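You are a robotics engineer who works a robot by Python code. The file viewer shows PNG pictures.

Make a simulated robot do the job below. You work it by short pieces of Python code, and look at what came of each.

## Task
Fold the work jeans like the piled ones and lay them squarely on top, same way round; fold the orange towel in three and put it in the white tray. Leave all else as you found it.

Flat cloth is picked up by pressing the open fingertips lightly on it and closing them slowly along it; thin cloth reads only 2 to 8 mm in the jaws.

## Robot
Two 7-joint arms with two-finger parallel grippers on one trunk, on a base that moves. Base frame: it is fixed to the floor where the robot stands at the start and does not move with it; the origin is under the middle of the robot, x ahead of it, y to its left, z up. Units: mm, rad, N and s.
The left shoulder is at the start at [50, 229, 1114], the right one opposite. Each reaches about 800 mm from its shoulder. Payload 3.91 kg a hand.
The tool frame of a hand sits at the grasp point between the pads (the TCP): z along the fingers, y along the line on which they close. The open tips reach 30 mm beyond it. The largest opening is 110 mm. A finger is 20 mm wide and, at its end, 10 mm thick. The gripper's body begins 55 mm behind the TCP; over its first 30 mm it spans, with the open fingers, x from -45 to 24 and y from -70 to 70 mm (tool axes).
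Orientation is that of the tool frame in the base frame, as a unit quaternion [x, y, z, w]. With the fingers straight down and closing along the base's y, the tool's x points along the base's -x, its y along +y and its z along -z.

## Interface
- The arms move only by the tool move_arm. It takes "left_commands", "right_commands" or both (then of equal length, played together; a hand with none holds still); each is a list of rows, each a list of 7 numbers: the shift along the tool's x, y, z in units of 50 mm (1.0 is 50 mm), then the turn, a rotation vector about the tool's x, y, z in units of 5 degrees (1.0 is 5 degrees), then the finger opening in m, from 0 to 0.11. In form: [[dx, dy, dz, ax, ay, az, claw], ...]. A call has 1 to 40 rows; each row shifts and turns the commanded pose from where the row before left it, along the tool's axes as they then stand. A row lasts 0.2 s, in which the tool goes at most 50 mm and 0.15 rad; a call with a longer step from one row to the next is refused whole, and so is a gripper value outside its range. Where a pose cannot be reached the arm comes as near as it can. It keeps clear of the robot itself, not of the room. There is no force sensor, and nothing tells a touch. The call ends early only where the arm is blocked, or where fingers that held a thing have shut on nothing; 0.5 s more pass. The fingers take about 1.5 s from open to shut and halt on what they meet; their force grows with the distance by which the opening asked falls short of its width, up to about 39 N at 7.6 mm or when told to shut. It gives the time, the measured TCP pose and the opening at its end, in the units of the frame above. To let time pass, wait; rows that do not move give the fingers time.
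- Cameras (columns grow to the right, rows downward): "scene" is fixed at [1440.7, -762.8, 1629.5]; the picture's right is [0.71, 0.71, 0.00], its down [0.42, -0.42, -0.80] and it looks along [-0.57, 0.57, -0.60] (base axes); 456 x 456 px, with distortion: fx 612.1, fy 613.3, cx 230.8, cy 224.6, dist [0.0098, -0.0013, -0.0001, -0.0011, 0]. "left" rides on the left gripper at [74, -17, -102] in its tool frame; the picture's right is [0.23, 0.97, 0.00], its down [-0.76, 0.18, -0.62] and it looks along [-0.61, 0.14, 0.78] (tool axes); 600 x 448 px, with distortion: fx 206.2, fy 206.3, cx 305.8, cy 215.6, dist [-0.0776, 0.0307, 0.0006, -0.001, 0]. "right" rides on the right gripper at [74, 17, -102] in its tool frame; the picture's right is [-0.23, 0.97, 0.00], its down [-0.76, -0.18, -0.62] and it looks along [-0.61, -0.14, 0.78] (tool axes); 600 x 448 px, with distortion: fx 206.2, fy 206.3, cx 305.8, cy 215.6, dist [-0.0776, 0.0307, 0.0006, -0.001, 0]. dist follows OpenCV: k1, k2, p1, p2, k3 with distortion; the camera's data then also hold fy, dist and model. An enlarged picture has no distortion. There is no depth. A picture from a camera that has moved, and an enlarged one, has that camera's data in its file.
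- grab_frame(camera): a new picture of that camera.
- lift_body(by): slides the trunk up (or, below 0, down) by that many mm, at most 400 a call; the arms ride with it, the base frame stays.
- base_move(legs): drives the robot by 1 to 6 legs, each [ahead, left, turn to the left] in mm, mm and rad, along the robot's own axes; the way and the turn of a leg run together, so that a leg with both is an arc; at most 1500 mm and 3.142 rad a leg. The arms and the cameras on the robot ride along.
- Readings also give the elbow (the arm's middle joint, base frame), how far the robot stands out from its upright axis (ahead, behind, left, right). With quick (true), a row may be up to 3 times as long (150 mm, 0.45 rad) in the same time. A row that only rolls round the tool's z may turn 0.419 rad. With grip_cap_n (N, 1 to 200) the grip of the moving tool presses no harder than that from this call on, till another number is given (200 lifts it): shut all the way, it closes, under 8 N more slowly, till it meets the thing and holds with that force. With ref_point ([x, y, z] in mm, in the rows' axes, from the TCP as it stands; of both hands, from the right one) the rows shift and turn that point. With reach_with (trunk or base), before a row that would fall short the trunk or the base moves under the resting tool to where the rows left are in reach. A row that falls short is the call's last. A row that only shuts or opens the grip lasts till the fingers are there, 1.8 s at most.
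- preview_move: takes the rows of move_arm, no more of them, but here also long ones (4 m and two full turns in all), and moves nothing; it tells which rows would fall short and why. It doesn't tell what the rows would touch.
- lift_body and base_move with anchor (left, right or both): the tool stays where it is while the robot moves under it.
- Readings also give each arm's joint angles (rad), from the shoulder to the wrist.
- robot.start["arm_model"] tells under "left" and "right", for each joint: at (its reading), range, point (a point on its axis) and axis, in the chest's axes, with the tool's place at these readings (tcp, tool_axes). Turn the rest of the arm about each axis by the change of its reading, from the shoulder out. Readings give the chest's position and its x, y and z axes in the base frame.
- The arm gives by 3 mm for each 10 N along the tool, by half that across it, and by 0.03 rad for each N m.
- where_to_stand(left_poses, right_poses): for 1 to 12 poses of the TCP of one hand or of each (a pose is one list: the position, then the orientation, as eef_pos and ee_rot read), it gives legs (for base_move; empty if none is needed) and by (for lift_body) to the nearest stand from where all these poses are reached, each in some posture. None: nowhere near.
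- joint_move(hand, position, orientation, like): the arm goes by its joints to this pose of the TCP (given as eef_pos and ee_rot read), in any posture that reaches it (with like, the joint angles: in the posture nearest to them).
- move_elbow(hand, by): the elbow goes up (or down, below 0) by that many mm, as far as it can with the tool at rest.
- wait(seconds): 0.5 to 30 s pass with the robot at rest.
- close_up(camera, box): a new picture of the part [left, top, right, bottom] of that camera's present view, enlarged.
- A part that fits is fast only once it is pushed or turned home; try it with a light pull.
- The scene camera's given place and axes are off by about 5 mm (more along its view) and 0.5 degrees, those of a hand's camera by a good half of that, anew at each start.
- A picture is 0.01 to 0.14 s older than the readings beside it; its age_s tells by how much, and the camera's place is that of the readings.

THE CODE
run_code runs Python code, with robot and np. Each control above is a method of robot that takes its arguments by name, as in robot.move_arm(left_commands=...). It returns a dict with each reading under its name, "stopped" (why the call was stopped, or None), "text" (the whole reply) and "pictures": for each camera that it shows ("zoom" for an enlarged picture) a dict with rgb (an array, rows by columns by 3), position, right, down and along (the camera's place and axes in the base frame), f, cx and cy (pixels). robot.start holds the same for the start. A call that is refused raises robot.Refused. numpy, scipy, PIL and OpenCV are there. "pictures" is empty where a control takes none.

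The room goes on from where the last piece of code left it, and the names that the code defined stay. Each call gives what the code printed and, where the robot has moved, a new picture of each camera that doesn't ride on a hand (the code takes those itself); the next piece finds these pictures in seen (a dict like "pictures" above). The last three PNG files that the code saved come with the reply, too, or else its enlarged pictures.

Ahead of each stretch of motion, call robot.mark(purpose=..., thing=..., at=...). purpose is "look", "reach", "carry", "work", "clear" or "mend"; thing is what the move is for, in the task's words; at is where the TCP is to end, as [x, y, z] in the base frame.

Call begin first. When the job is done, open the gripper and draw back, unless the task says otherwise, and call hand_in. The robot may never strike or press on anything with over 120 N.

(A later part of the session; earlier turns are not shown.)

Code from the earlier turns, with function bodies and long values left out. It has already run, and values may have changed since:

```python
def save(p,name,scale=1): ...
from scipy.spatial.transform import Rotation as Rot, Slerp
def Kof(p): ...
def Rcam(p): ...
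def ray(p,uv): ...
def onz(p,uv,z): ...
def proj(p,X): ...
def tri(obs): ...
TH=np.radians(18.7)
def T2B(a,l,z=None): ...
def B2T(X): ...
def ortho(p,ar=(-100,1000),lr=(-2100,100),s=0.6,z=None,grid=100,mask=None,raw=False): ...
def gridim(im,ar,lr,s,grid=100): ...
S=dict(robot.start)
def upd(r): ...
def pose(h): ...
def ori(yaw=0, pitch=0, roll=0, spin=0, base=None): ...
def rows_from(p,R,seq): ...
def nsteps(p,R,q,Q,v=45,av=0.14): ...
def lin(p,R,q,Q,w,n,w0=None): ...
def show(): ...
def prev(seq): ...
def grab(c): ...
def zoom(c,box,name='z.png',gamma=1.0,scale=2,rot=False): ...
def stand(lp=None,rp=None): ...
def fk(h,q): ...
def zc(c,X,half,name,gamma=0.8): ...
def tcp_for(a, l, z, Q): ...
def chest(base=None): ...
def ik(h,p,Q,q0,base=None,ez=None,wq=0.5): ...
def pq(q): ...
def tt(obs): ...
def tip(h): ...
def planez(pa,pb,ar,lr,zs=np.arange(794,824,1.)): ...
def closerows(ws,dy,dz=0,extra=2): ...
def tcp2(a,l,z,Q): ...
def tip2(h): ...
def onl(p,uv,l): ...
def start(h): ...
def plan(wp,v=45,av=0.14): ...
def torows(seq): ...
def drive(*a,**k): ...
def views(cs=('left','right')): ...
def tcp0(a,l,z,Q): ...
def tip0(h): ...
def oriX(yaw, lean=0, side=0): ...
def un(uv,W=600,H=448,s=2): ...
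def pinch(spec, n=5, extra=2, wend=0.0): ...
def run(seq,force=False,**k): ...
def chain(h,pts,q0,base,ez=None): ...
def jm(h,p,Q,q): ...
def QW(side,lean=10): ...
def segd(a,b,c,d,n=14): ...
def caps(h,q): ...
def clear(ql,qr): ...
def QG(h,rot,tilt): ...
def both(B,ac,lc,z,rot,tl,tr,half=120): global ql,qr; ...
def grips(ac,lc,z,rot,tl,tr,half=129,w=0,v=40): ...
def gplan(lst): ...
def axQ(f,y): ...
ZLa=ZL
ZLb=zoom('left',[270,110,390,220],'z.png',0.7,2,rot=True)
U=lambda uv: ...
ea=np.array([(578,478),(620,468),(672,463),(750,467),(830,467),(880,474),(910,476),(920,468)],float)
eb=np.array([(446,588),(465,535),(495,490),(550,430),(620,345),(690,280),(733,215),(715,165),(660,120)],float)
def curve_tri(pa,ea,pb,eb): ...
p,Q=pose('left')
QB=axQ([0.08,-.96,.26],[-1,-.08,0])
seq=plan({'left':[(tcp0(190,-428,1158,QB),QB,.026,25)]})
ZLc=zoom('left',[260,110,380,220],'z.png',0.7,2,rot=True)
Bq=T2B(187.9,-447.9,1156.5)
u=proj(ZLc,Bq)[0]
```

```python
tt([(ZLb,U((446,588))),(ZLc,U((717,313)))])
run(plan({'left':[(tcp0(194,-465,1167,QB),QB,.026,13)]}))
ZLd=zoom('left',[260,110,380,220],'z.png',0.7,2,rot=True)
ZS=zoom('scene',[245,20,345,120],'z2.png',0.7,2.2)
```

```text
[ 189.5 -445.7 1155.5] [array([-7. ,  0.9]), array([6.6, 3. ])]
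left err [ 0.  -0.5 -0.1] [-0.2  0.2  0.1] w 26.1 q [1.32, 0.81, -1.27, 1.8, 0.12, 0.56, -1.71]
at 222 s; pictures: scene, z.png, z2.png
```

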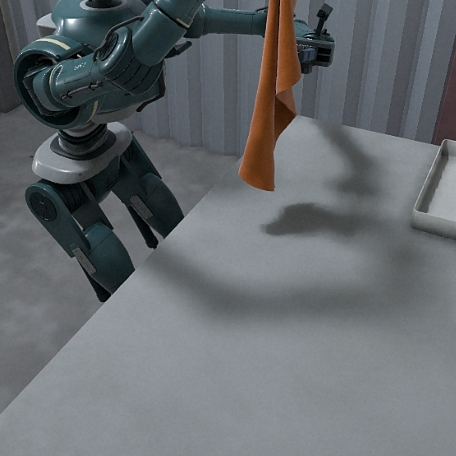

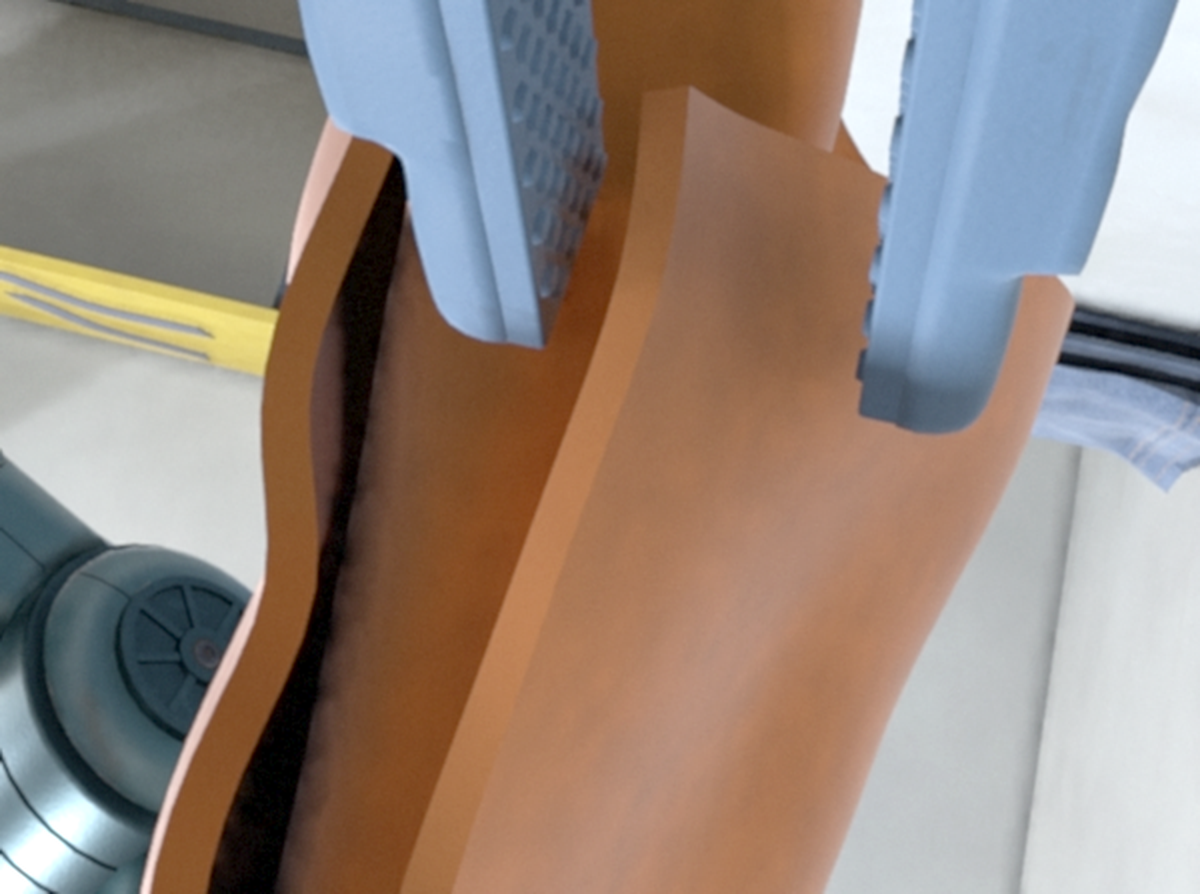

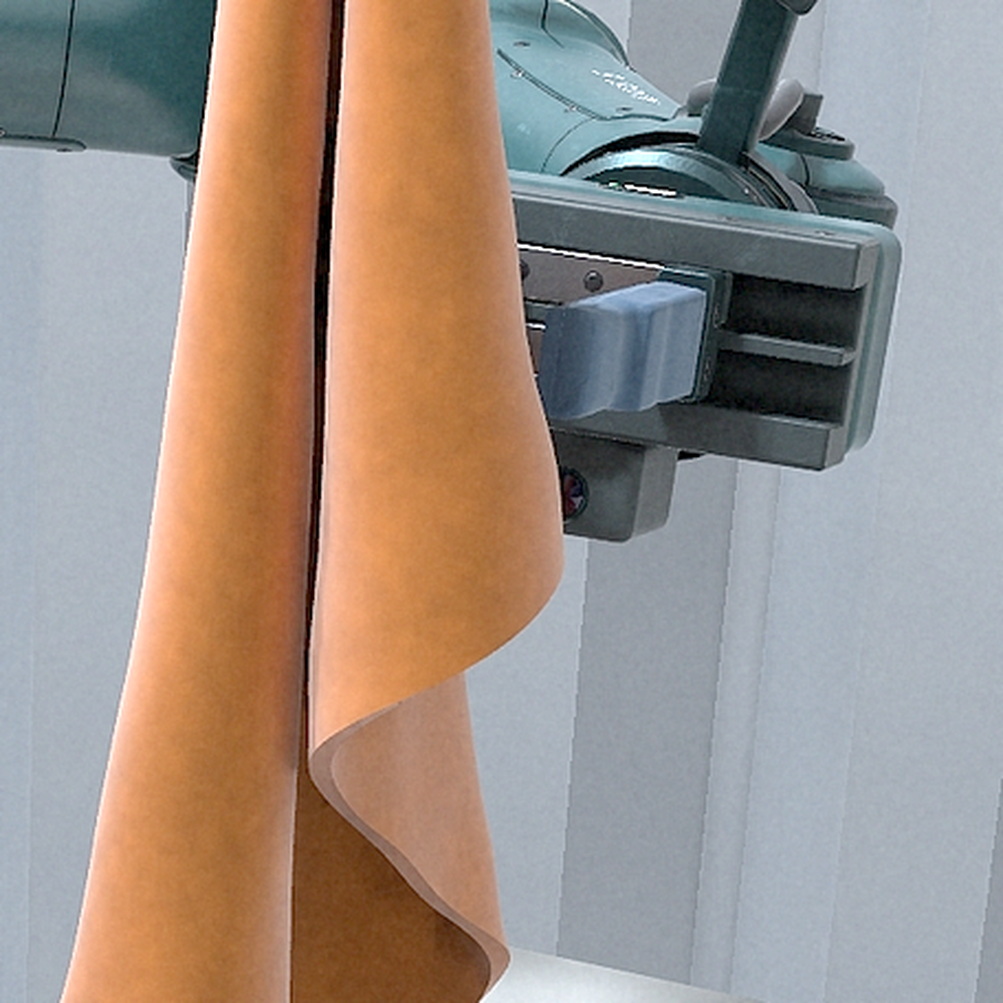

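```python
X=onz(ZLd,U((667,90)),1156);p,Q=pose('left');print(B2T(X),Q.inv().apply(X-p))
X=onz(ZLc,U((717,313)),1156);print(B2T(X))
```

```text
[ 188.1 -446.8 1156. ] [-5.6  4.4  8.7]
[ 191. -445. 1156.]
at 222 s; pictures: none, as the robot has not moved
```

```python
pinch({'left':((-1,0,0),.026)},n=3,extra=3)
ZLd=zoom('left',[260,110,380,220],'z.png',0.7,2,rot=True)
```

```text
left err [ 0.  -0.  -0.5] [-0.2  0.2  0. ] w 2.9 q [1.32, 0.81, -1.27, 1.81, 0.12, 0.56, -1.71]
at 226 s; pictures: scene, z.png
```

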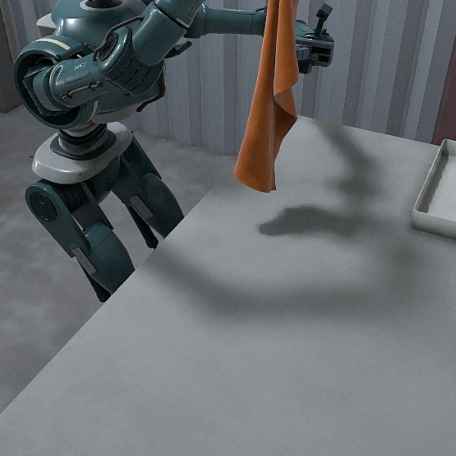

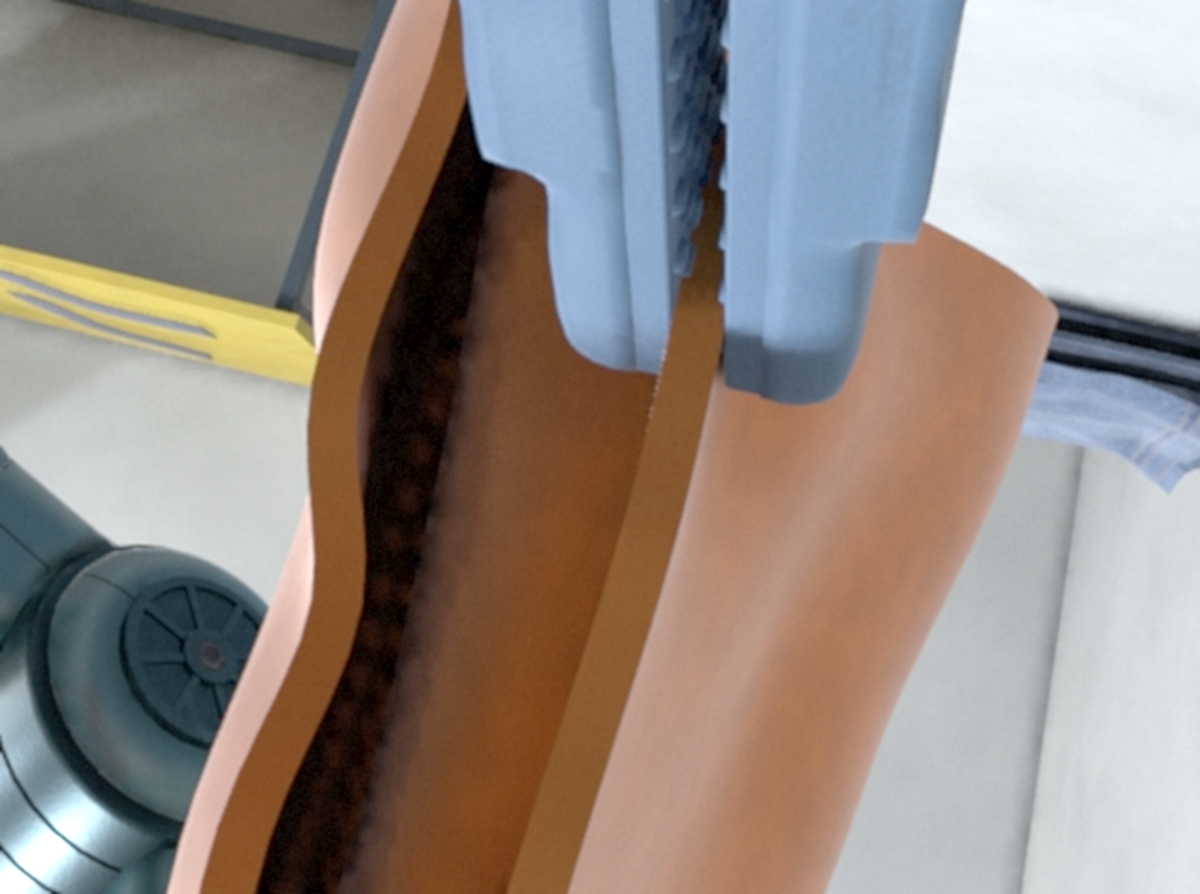

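```python
QRh=oriX(0,20,55);QLh=oriX(90,45,-25)
QLm=axQ([0.25,-.93,-.25],[-.97,-.25,0])
seq=plan({'right':[(tcp0(175,-570,1335,oriX(0,10,55)),oriX(0,10,55),0,30),(tcp0(130,-655,1305,QRh),QRh,0,30)],
'left':[(tcp0(178,-425,1225,QLm),QLm,0,30),(tcp0(140,-455,1305,QLh),QLh,0,30)]})
print(len(seq['left']),prev(seq)['text'])
ql=np.array(S['left_joint angles']);qr=np.array(S['right_joint angles'])
tipS=lambda s:B2T(s[0]+s[1].apply([0,0,30]))
for i in range(0,len(seq['left'])):
    ql,e1,el=ik('left',*seq['left'][i][:2],ql);qr,e2,er=ik('right',*seq['right'][i][:2],qr);print(i,pq(ql),round(e1),pq(qr),round(e2),clear(ql,qr),round(np.linalg.norm(tipS(seq['left'][i])-tipS(seq['right'][i]))))
```

```text
every row is in reach
12 every row is in reach
0 [1.53, 0.89, -1.4, 1.86, 0.04, 0.49, -1.52] 0 [2.0, 0.48, -0.97, 1.11, -0.96, 1.61, -2.03] 0 (277, 243) 176
1 [1.77, 0.94, -1.57, 1.89, -0.06, 0.48, -1.3] 0 [1.98, 0.55, -0.96, 1.21, -0.97, 1.58, -2.0] 0 (275, 236) 171
2 [2.02, 0.95, -1.73, 1.9, -0.18, 0.5, -1.08] 0 [1.97, 0.62, -0.95, 1.29, -0.98, 1.56, -1.98] 0 (273, 231) 173
3 [2.24, 0.94, -1.87, 1.88, -0.28, 0.57, -0.87] 0 [1.96, 0.69, -0.94, 1.37, -0.98, 1.55, -1.96] 0 (274, 228) 182
4 [2.41, 0.89, -1.97, 1.89, -0.39, 0.56, -0.75] 0 [1.95, 0.74, -0.93, 1.42, -0.98, 1.54, -1.94] 0 (259, 217) 180
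5 [2.56, 0.82, -2.06, 1.9, -0.47, 0.57, -0.64] 0 [1.95, 0.78, -0.93, 1.47, -0.98, 1.53, -1.93] 0 (246, 208) 178
6 [2.69, 0.75, -2.13, 1.89, -0.54, 0.59, -0.55] 0 [1.94, 0.83, -0.92, 1.52, -0.98, 1.52, -1.92] 0 (233, 199) 179
7 [2.8, 0.67, -2.18, 1.88, -0.59, 0.62, -0.47] 0 [1.93, 0.87, -0.91, 1.56, -0.98, 1.52, -1.92] 0 (220, 191) 180
8 [2.89, 0.58, -2.21, 1.86, -0.64, 0.67, -0.42] 0 [1.92, 0.92, -0.9, 1.6, -0.98, 1.51, -1.91] 0 (208, 184) 183
9 [2.96, 0.5, -2.21, 1.83, -0.7, 0.74, -0.35] 0 [1.91, 0.96, -0.88, 1.64, -0.98, 1.51, -1.91] 0 (197, 177) 187
10 [2.96, 0.46, -2.13, 1.79, -0.83, 0.86, -0.25] 0 [1.9, 1.01, -0.87, 1.68, -0.97, 1.5, -1.91] 0 (186, 168) 193
11 [2.96, 0.41, -2.06, 1.75, -0.93, 0.98, -0.2] 0 [1.89, 1.05, -0.86, 1.71, -0.97, 1.5, -1.91] 0 (177, 160) 200
at 226 s; pictures: scene
```

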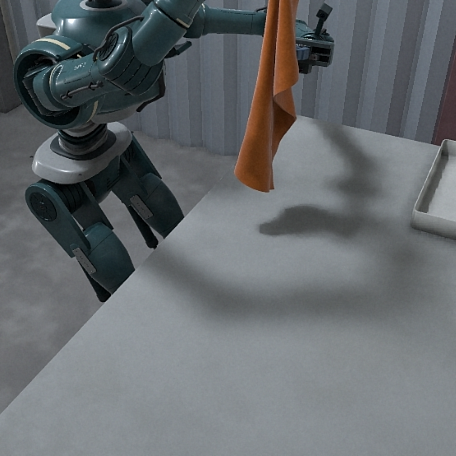

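```python
QLh=oriX(90,48,-42);QLm=axQ([0.3,-.94,-.1],[-.95,-.3,0])
seq=plan({'right':[(tcp0(175,-575,1330,oriX(0,10,55)),oriX(0,10,55),0,30),(tcp0(130,-650,1295,QRh),QRh,0,30)],
'left':[(tcp0(178,-420,1225,QLm),QLm,0,30),(tcp0(135,-448,1295,QLh),QLh,0,30)]})
ql=np.array(S['left_joint angles']);qr=np.array(S['right_joint angles'])
for i in range(0,len(seq['left'])):
    ql,e1,el=ik('left',*seq['left'][i][:2],ql);qr,e2,er=ik('right',*seq['right'][i][:2],qr);print(i,pq(ql),round(e1),pq(qr),round(e2),clear(ql,qr),round(np.linalg.norm(tipS(seq['left'][i])-tipS(seq['right'][i]))))
robot.mark(purpose='work',thing='orange towel, open it out',at=seq['right'][-1][0].tolist())
run(seq);views()
ZS=zoom('scene',[120,0,360,240],'z.png',0.7,2.2)
```

```text
0 [1.48, 0.89, -1.36, 1.88, 0.07, 0.48, -1.57] 0 [1.99, 0.48, -0.97, 1.12, -0.96, 1.61, -2.03] 0 (280, 242) 176
1 [1.67, 0.96, -1.48, 1.93, 0.01, 0.42, -1.41] 0 [1.98, 0.56, -0.96, 1.22, -0.97, 1.58, -2.0] 0 (285, 234) 172
2 [1.89, 1.0, -1.64, 1.96, -0.08, 0.4, -1.22] 0 [1.96, 0.64, -0.95, 1.31, -0.97, 1.56, -1.98] 0 (289, 227) 176
3 [2.13, 1.02, -1.8, 1.97, -0.18, 0.41, -1.02] 0 [1.95, 0.71, -0.94, 1.39, -0.98, 1.55, -1.96] 0 (292, 221) 187
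4 [2.37, 0.97, -1.98, 2.01, -0.29, 0.36, -0.87] 0 [1.94, 0.76, -0.93, 1.45, -0.98, 1.53, -1.95] 0 (280, 208) 185
5 [2.6, 0.89, -2.16, 2.03, -0.36, 0.32, -0.74] 0 [1.93, 0.81, -0.92, 1.51, -0.98, 1.52, -1.93] 0 (269, 196) 183
6 [2.8, 0.79, -2.29, 2.05, -0.4, 0.3, -0.63] 0 [1.91, 0.86, -0.91, 1.56, -0.98, 1.51, -1.92] 0 (258, 185) 184
7 [2.96, 0.68, -2.37, 2.05, -0.46, 0.32, -0.5] 0 [1.9, 0.91, -0.9, 1.61, -0.98, 1.5, -1.91] 0 (248, 175) 186
8 [2.96, 0.66, -2.26, 2.03, -0.86, 0.44, -0.11] 0 [1.89, 0.96, -0.89, 1.66, -0.98, 1.49, -1.91] 0 (236, 167) 190
9 [2.96, 0.62, -2.16, 2.01, -1.04, 0.59, 0.07] 0 [1.88, 1.01, -0.88, 1.71, -0.98, 1.48, -1.91] 0 (225, 160) 195
10 [2.96, 0.57, -2.07, 1.98, -1.14, 0.75, 0.16] 0 [1.86, 1.06, -0.86, 1.75, -0.97, 1.47, -1.91] 0 (214, 150) 202
right err [ 0.1  1.8 -0.6] [-0.1  0.5  0. ] w 5.2 q [1.87, 1.06, -0.87, 1.75, -0.96, 1.46, -1.91]
left err [-0.2 -0.8  0.6] [-0.2  0.   0.1] w 2.6 q [2.96, 0.57, -2.06, 1.97, -1.13, 0.75, 0.15]
at 231 s; pictures: scene, left.png, right.png, z.png
```

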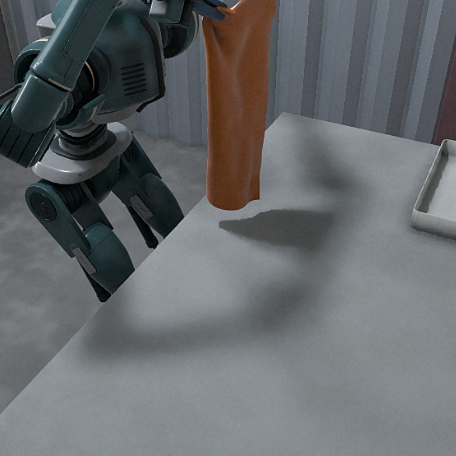

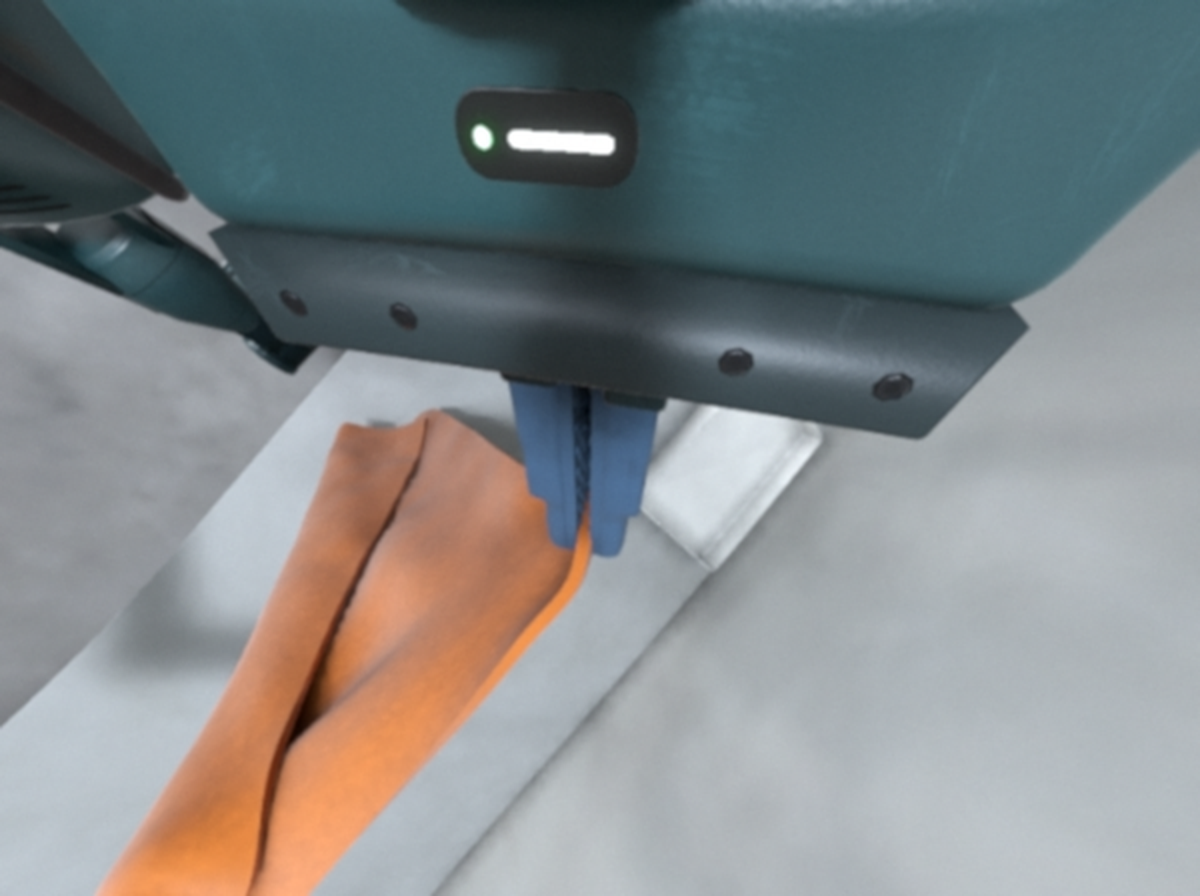

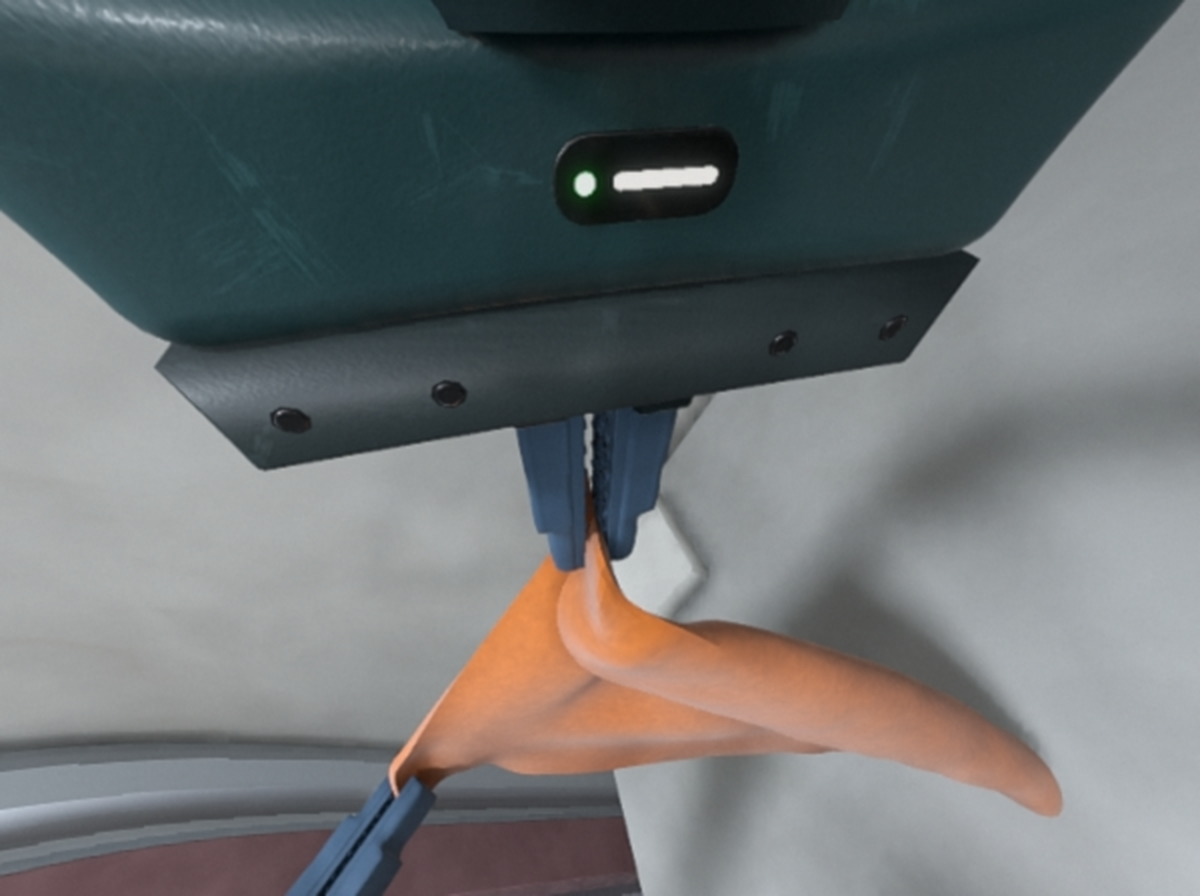

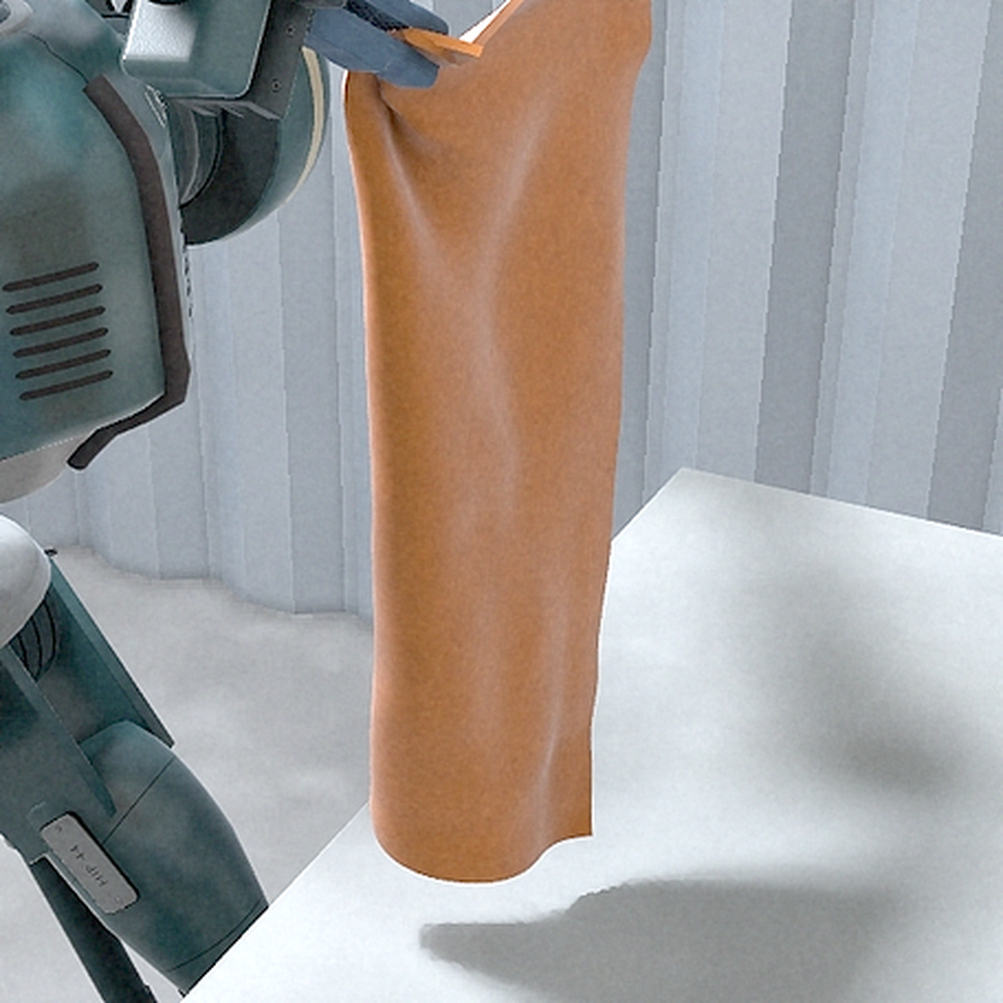

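```python
ZL=zoom('left',[330,150,450,260],'z.png',0.8,2,rot=True)
ZS=zoom('scene',[190,150,280,240],'z2.png',0.7,2)
ZS3=zoom('scene',[180,0,290,90],'z3.png',0.7,2)
print(B2T(ZL['position']))
```

```text
[  49.3 -436.7 1420.6]
at 232 s; pictures: z.png, z2.png, z3.png
```

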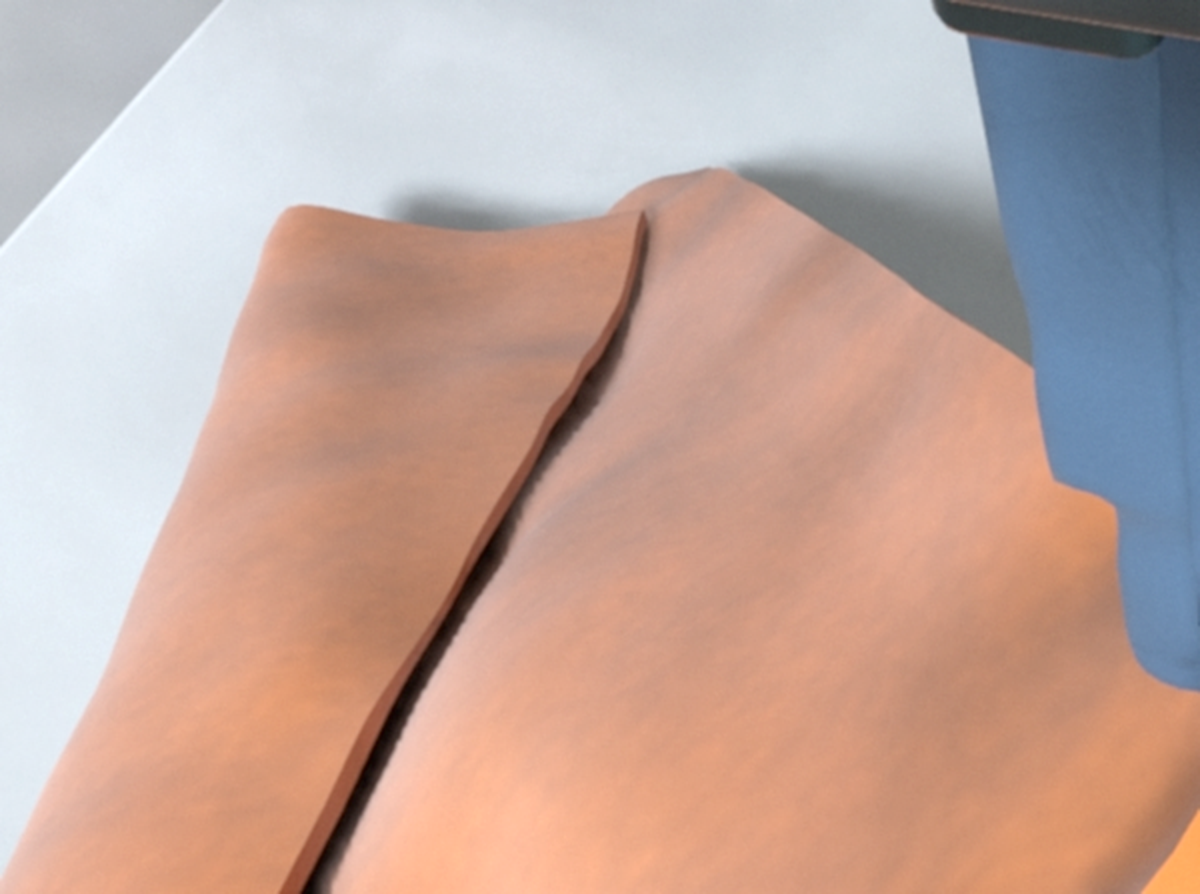

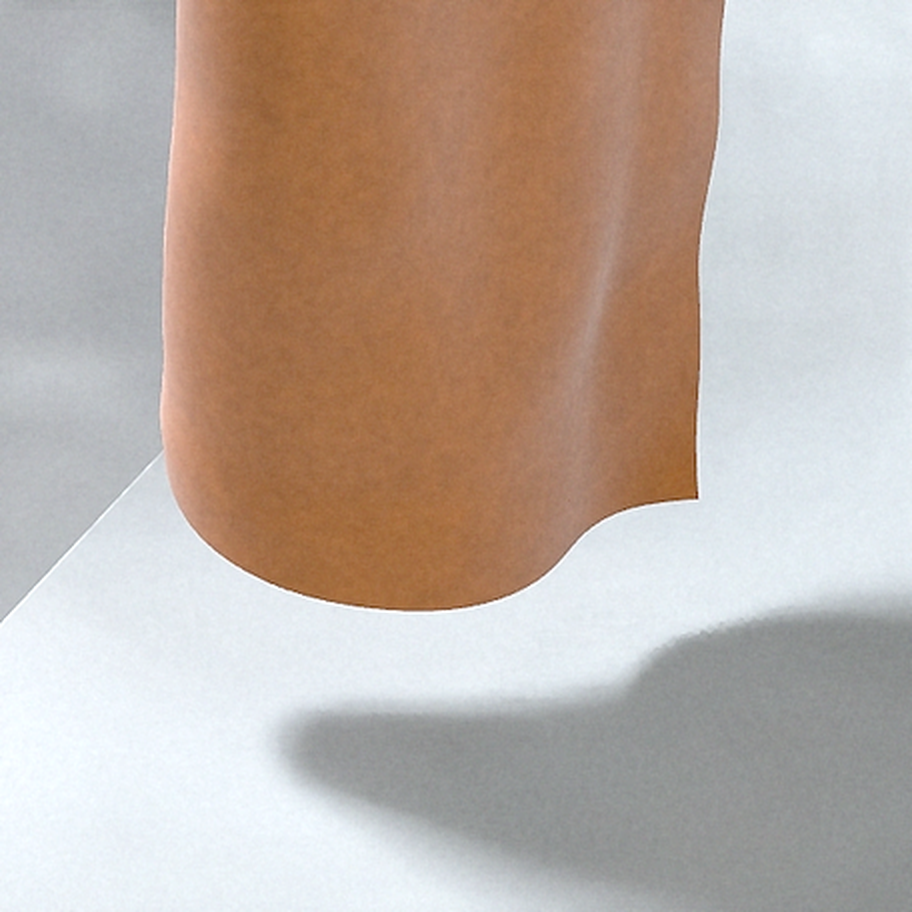

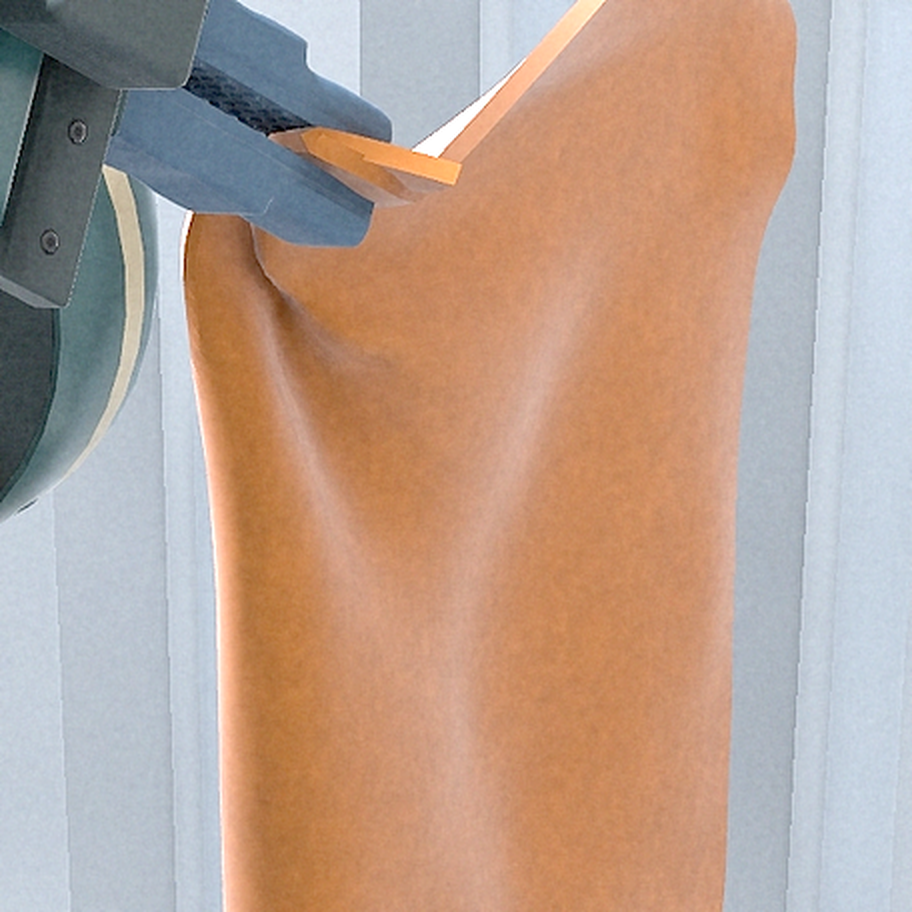

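```python
X=tt([(ZL,U((720,167))),(ZS,(698/2,498/2))])
for z in(850,865,880):
    print(z,[np.round(B2T(onz(ZL,U(uv),z))[:2]).tolist() for uv in[(720,167),(650,180),(643,212),(480,230),(295,207)]])
    print('  scene',[np.round(B2T(onz(ZS,np.array(uv)/2,z))[:2]).tolist() for uv in[(698,498),(610,512),(540,582),(420,610),(270,585),(175,500),(162,440)]])
```

```text
[ 147.5 -497.4  843.8] [array([11.4,  2.6]), array([16.6, -1.8])]
850 [[153.0, -493.0], [139.0, -511.0], [144.0, -521.0], [110.0, -557.0], [65.0, -584.0]]
  scene [[145.0, -510.0], [130.0, -524.0], [127.0, -555.0], [109.0, -577.0], [75.0, -583.0], [41.0, -563.0], [27.0, -543.0]]
865 [[150.0, -492.0], [137.0, -509.0], [141.0, -519.0], [108.0, -554.0], [65.0, -580.0]]
  scene [[154.0, -531.0], [139.0, -544.0], [136.0, -575.0], [118.0, -596.0], [85.0, -602.0], [52.0, -582.0], [38.0, -563.0]]
880 [[148.0, -490.0], [134.0, -507.0], [139.0, -517.0], [106.0, -551.0], [64.0, -576.0]]
  scene [[162.0, -551.0], [148.0, -564.0], [145.0, -594.0], [127.0, -615.0], [95.0, -620.0], [62.0, -601.0], [49.0, -582.0]]
at 232 s; pictures: none, as the robot has not moved
```

```python
def leanQ(Q,phi): return Rot.from_euler('z',TH)*Rot.from_euler('y',-np.radians(phi))*Rot.from_euler('z',-TH)*Q
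qr0=np.array(S['right_joint angles']);ql0=np.array(S['left_joint angles'])
for (a,z) in[(130,1290),(50,1270)]:
  for s in(55,75):
    q=qr0
    for phi in(20,40,60,75,90):
        Q=leanQ(oriX(0,0,s),phi);q,e,el=ik('right',tcp0(a,-650,z,Q),Q,q);print('R',a,z,s,phi,pq(q),round(e,1),el)
for (a,z) in[(130,1290),(50,1270)]:
  for ln,s in[(30,-42),(15,-42),(0,-42),(15,-25),(0,-60)]:
        Q=oriX(90,ln,s);q,e,el=ik('left',tcp0(a,-450,z,Q),Q,ql0);print('L',a,z,ln,s,pq(q),round(e,1),el)
```

```text
R 130 1290 55 20 [1.8, 1.01, -0.82, 1.65, -0.88, 1.54, -2.27] 0.0 [ -43.5 -953.2 1167.2]
R 130 1290 55 40 [1.71, 1.13, -0.75, 1.83, -0.97, 1.34, -2.48] 0.0 [ -69.8 -972.6 1149.9]
R 130 1290 55 60 [1.59, 1.26, -0.68, 2.01, -1.03, 1.09, -2.73] 0.0 [-105.  -991.  1132.3]
R 130 1290 55 75 [1.48, 1.37, -0.65, 2.12, -1.03, 0.84, -2.96] 0.0 [ -137.5 -1002.2  1123.6]
R 130 1290 55 90 [0.92, 0.92, 0.1, 2.2, -1.44, 1.13, -2.99] 0.0 [ -50.9 -944.9 1017.5]
R 130 1290 75 20 [1.5, 1.1, -0.67, 1.7, -0.65, 1.3, -2.46] 0.0 [ -59.5 -969.  1119.6]
R 130 1290 75 40 [1.41, 1.14, -0.58, 1.78, -0.69, 1.21, -2.76] 0.0 [ -70.8 -975.4 1108.4]
R 130 1290 75 60 [1.19, 1.06, -0.29, 1.86, -0.84, 1.19, -2.99] 0.0 [ -59.9 -966.1 1073.7]
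R 130 1290 75 75 [1.08, 0.57, 0.17, 1.91, -1.27, 1.56, -2.99] 0.0 [  22.3 -866.5 1008.7]
R 130 1290 75 90 [1.2, 0.14, 0.47, 2.0, -1.57, 1.98, -2.99] 30.1 [  73.6 -746.7 1021.7]
R 50 1270 55 20 [1.78, 1.22, -0.76, 1.94, -0.74, 1.45, -2.16] 0.0 [ -97.3 -985.7 1153.3]
R 50 1270 55 40 [1.72, 1.35, -0.7, 2.1, -0.81, 1.26, -2.4] 0.0 [ -135.  -1000.5  1141.7]
R 50 1270 55 60 [1.68, 1.54, -0.72, 2.25, -0.82, 0.98, -2.71] 0.0 [ -190.  -1011.5  1132. ]
R 50 1270 55 75 [1.76, 1.68, -0.88, 2.35, -0.8, 0.75, -2.99] 0.0 [ -230.  -1013.1  1123.9]
R 50 1270 55 90 [2.96, 1.76, -2.05, 2.46, -1.07, 0.69, -2.99] 7.3 [ -209.5 -1010.3  1071.7]
R 50 1270 75 20 [1.59, 1.42, -0.83, 2.0, -0.4, 1.15, -2.54] 0.0 [ -149.5 -1005.1  1129.4]
R 50 1270 75 40 [1.56, 1.49, -0.81, 2.07, -0.39, 1.04, -2.89] 0.0 [ -171.8 -1009.5  1127.8]
R 50 1270 75 60 [0.78, 1.3, 0.09, 2.14, -0.64, 1.05, -2.99] 0.0 [-139.6 -999.7 1070.7]
R 50 1270 75 75 [0.79, 0.97, 0.25, 2.18, -0.93, 1.22, -2.99] 0.0 [ -76.7 -957.5 1008.6]
R 50 1270 75 90 [0.99, 0.4, 0.45, 2.22, -1.27, 1.71, -2.99] 0.0 [  29.6 -823.9  974.1]
L 130 1290 30 -42 [2.72, 0.64, -1.88, 1.79, -0.82, 0.95, -0.23] 0.0 [-124.8  -72.2 1349. ]
L 130 1290 15 -42 [2.54, 0.61, -1.77, 1.58, -0.62, 1.16, -0.46] 0.0 [ -84.7  -79.7 1331.8]
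L 130 1290 0 -42 [2.4, 0.53, -1.69, 1.36, -0.47, 1.4, -0.6] 0.0 [ -47.  -101.2 1317.7]
L 130 1290 15 -25 [2.61, 0.41, -1.81, 1.4, -0.66, 1.42, -0.51] 0.0 [ -84.5 -133.4 1363.6]
L 130 1290 0 -60 [2.26, 0.71, -1.61, 1.56, -0.4, 1.12, -0.66] 0.0 [ -46.9  -52.5 1272.3]
L 50 1270 30 -42 [2.88, 0.73, -1.87, 2.04, -0.81, 0.92, -0.05] 0.0 [-169.7  -49.8 1347.8]
L 50 1270 15 -42 [2.68, 0.73, -1.77, 1.88, -0.6, 1.07, -0.29] 0.0 [-126.8  -49.5 1331.3]
L 50 1270 0 -42 [2.51, 0.68, -1.7, 1.71, -0.44, 1.26, -0.46] 0.0 [ -87.1  -61.2 1318.2]
L 50 1270 15 -25 [2.74, 0.53, -1.79, 1.71, -0.61, 1.34, -0.34] 0.0 [-125.3 -100.6 1367.6]
L 50 1270 0 -60 [2.38, 0.87, -1.64, 1.9, -0.39, 0.97, -0.54] 0.0 [ -89.2  -17.1 1269.2]
at 232 s; pictures: none, as the robot has not moved
```

```python
QR2=leanQ(oriX(0,0,55),74);QL2=oriX(90,3,-30)
seq=plan({'right':[(tcp0(100,-650,1290,QR2),QR2,0,30)],'left':[(tcp0(100,-453,1290,QL2),QL2,0,30)]},av=.11)
print([round(np.linalg.norm(tipS(a)-tipS(b))) for a,b in zip(seq['left'],seq['right'])])
# keep the fingertips, not the TCPs, on straight lines
def tiplin(h,tgt,Q,w,n):
    p,R=start(h);t0=p+R.apply([0,0,30]);t1=T2B(*tgt);sl=Slerp([0,1],Rot.concatenate([R,Q]))
    return [(t0+(t1-t0)*t-sl(t).apply([0,0,30]),sl(t),w) for t in np.arange(1,n+1)/n]
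seq={'right':tiplin('right',(100,-650,1290),QR2,0,10),'left':tiplin('left',(100,-453,1290),QL2,0,10)}
run(seq);upd(robot.wait(seconds=1))
views();ZS=zoom('scene',[120,0,360,240],'z.png',0.7,2.2)
```

```text
[201, 201, 200, 199, 199, 198, 198, 198, 197, 197, 197]
right err [-0.2 -0.8  0.4] [-0.   0.3  0.3] w 5.2 q [1.49, 1.45, -0.62, 2.18, -0.96, 0.85, -2.92]
left err [ 0.2 -0.4 -0.5] [-0.1  0.1 -0. ] w 2.6 q [2.46, 0.46, -1.63, 1.38, -0.59, 1.53, -0.46]
at 237 s; pictures: scene, left.png, right.png, z.png
```

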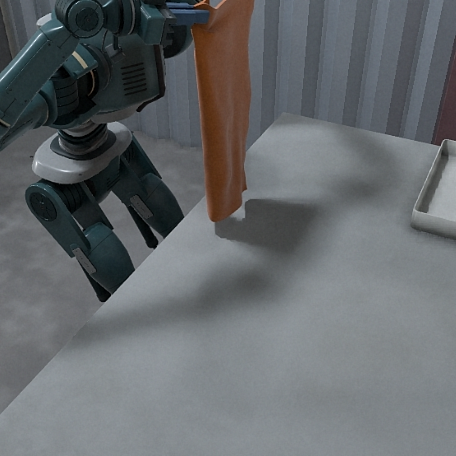

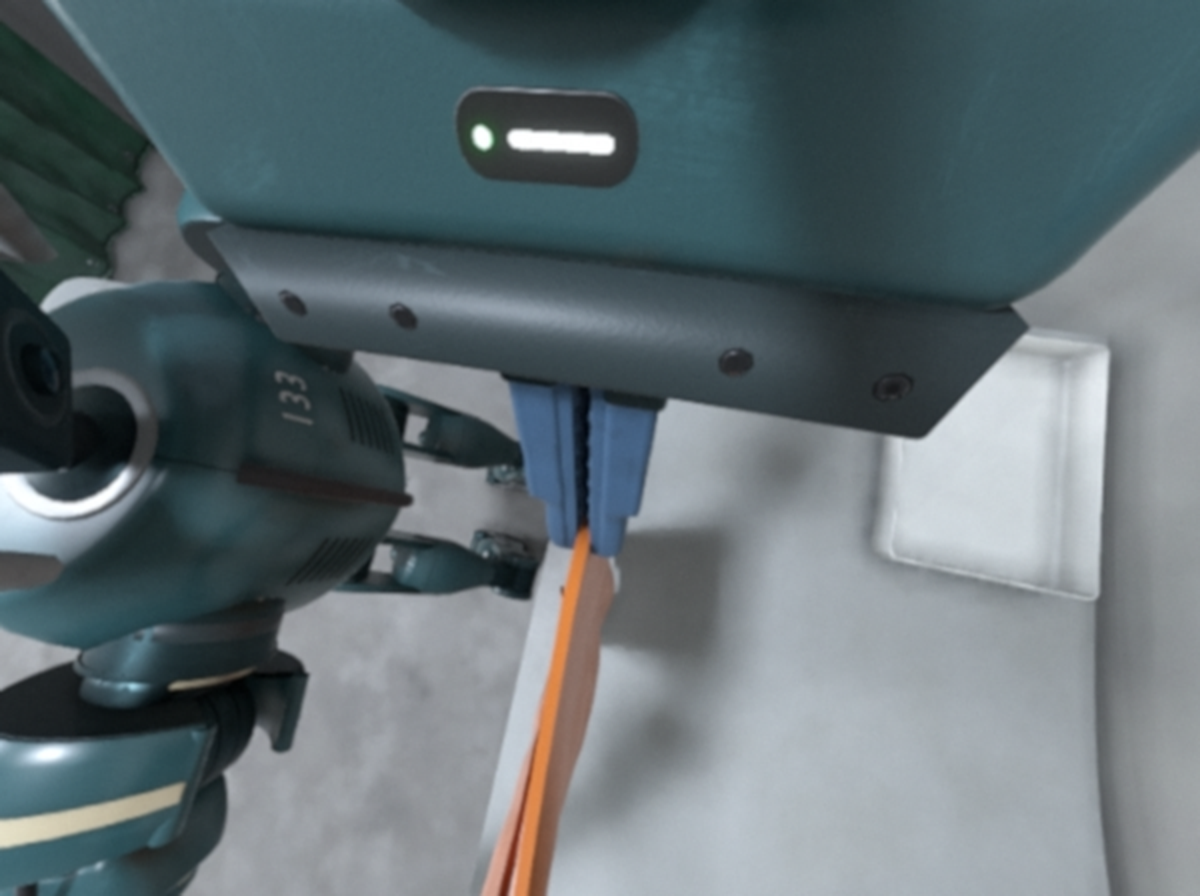

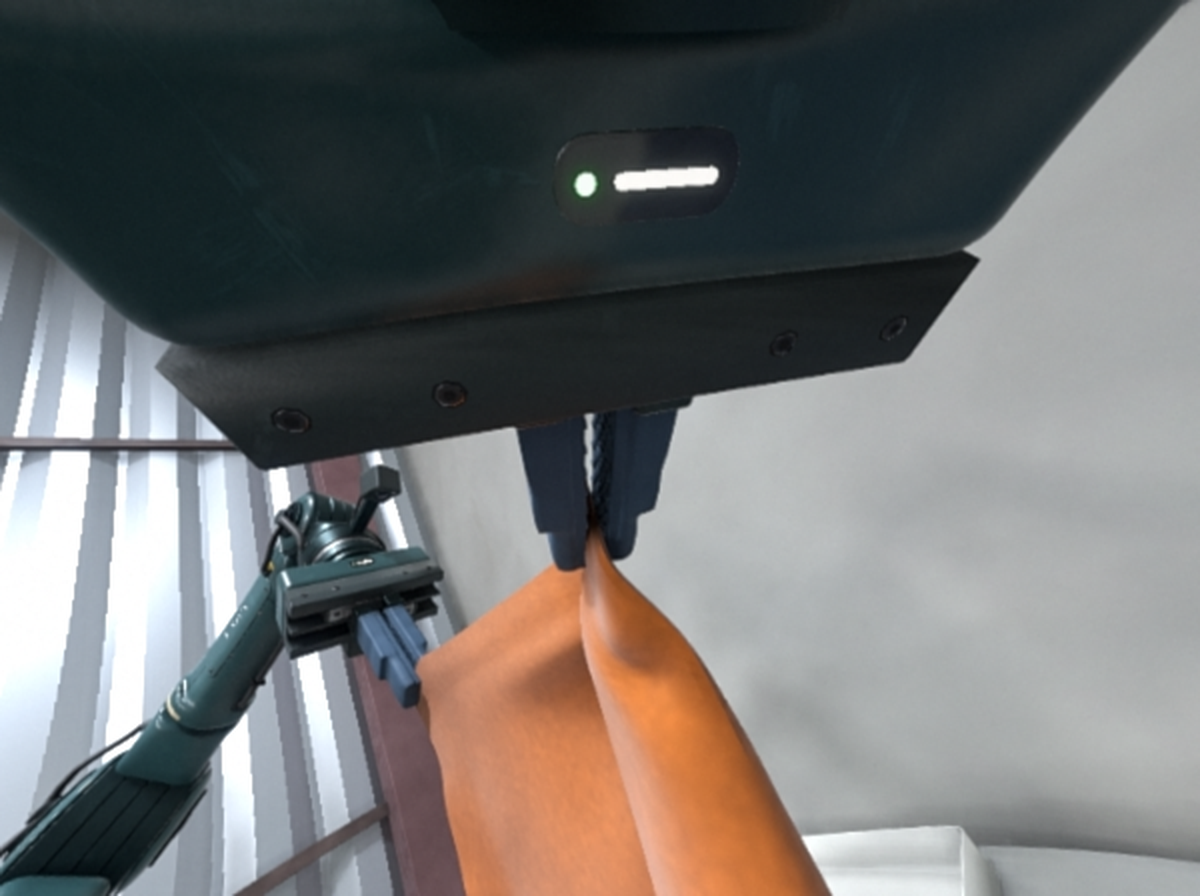

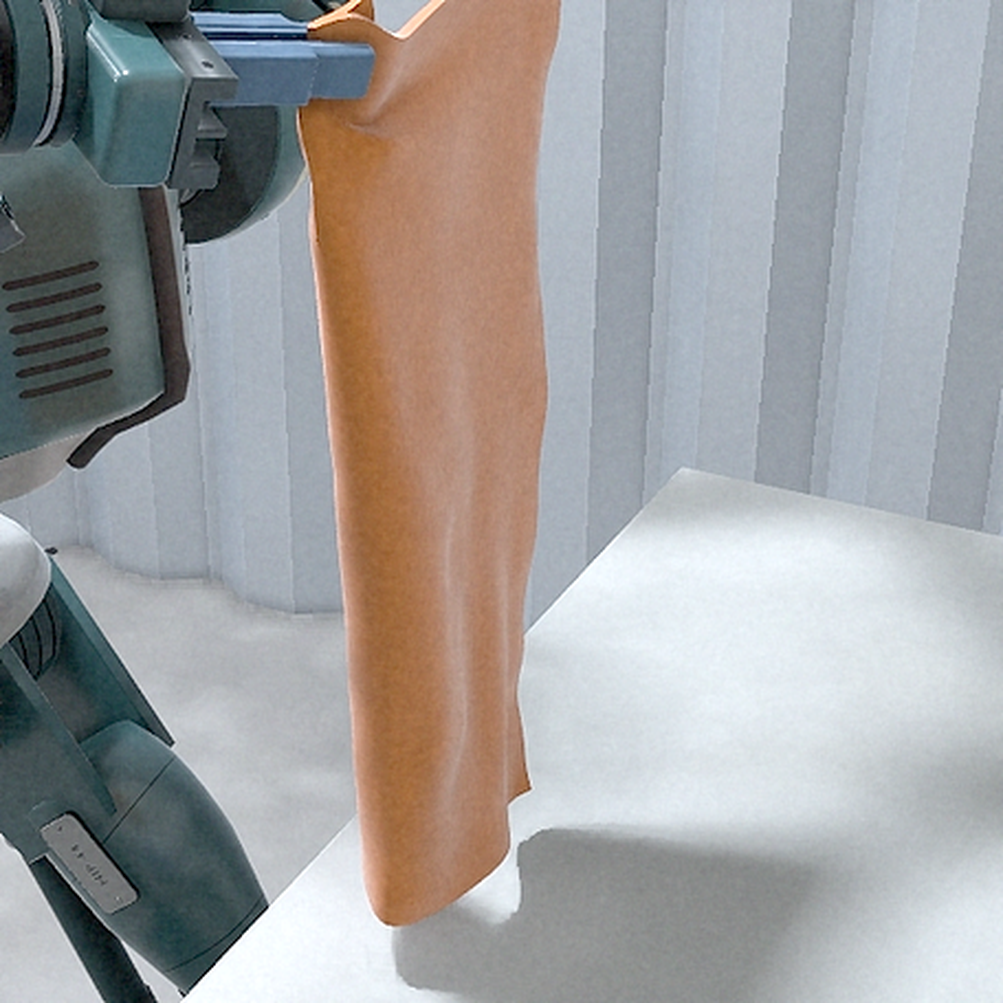

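```python
def tippath(h,wps):
    # wps: (tip target, Q, width, rows); fingertips move on straight lines
    p,R=start(h);out=[]
    for tgt,Q,w,n in wps:
        t0=p+R.apply([0,0,30]);t1=T2B(*tgt);sl=Slerp([0,1],Rot.concatenate([R,Q]))
        out+=[(t0+(t1-t0)*t-sl(t).apply([0,0,30]),sl(t),w) for t in np.arange(1,n+1)/n]
        p,R=out[-1][:2]
    return out
q=np.array(S['left_joint angles']);
for q4 in(0.035,2.51):
    q[3]=q4;t,R,pts,_=fk('left',q);print(q4,np.linalg.norm(pts[5]-pts[1]))
QR3=leanQ(oriX(0,0,55),70);QR4=leanQ(oriX(0,0,52),55)
seq={'right':tippath('right',[((115,-655,1255),QR2,0,2),((175,-657,1220),QR3,0,3),((345,-660,1055),QR4,0,8)]),
'left':tippath('left',[((115,-458,1255),QL2,0,2),((175,-460,1220),oriX(90,5,-28),0,3),((345,-463,1055),oriX(90,20,-25),0,8)])}
robot.mark(purpose='work',thing='orange towel, spread it on the table',at=T2B(580,-660,830).tolist())
run(seq)
views();ZS=zoom('scene',[150,60,390,300],'z.png',0.7,2.2)
```

```text
0.035 610.6547736801801
2.51 227.65235502683748
Traceback (most recent call last):
  File "code109", line 16, in <module>
    run(seq)
    ~~~^^^^^
  File "code46", line 9, in run
    if 'every row' not in t: raise RuntimeError(t)
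                             ^^^^^^^^^^^^^^^^^^^^^
RuntimeError: right hand would fall short: row 8, 9, 10, 11, 12, 13 (row 8: joint 7 at its end (1 is at the shoulder); short by 8.0 mm and 0.0 rad; another posture of the arm reaches the last pose; with reach_with the robot looks for a place from which the rows are in reach)
at 237 s; pictures: scene
```

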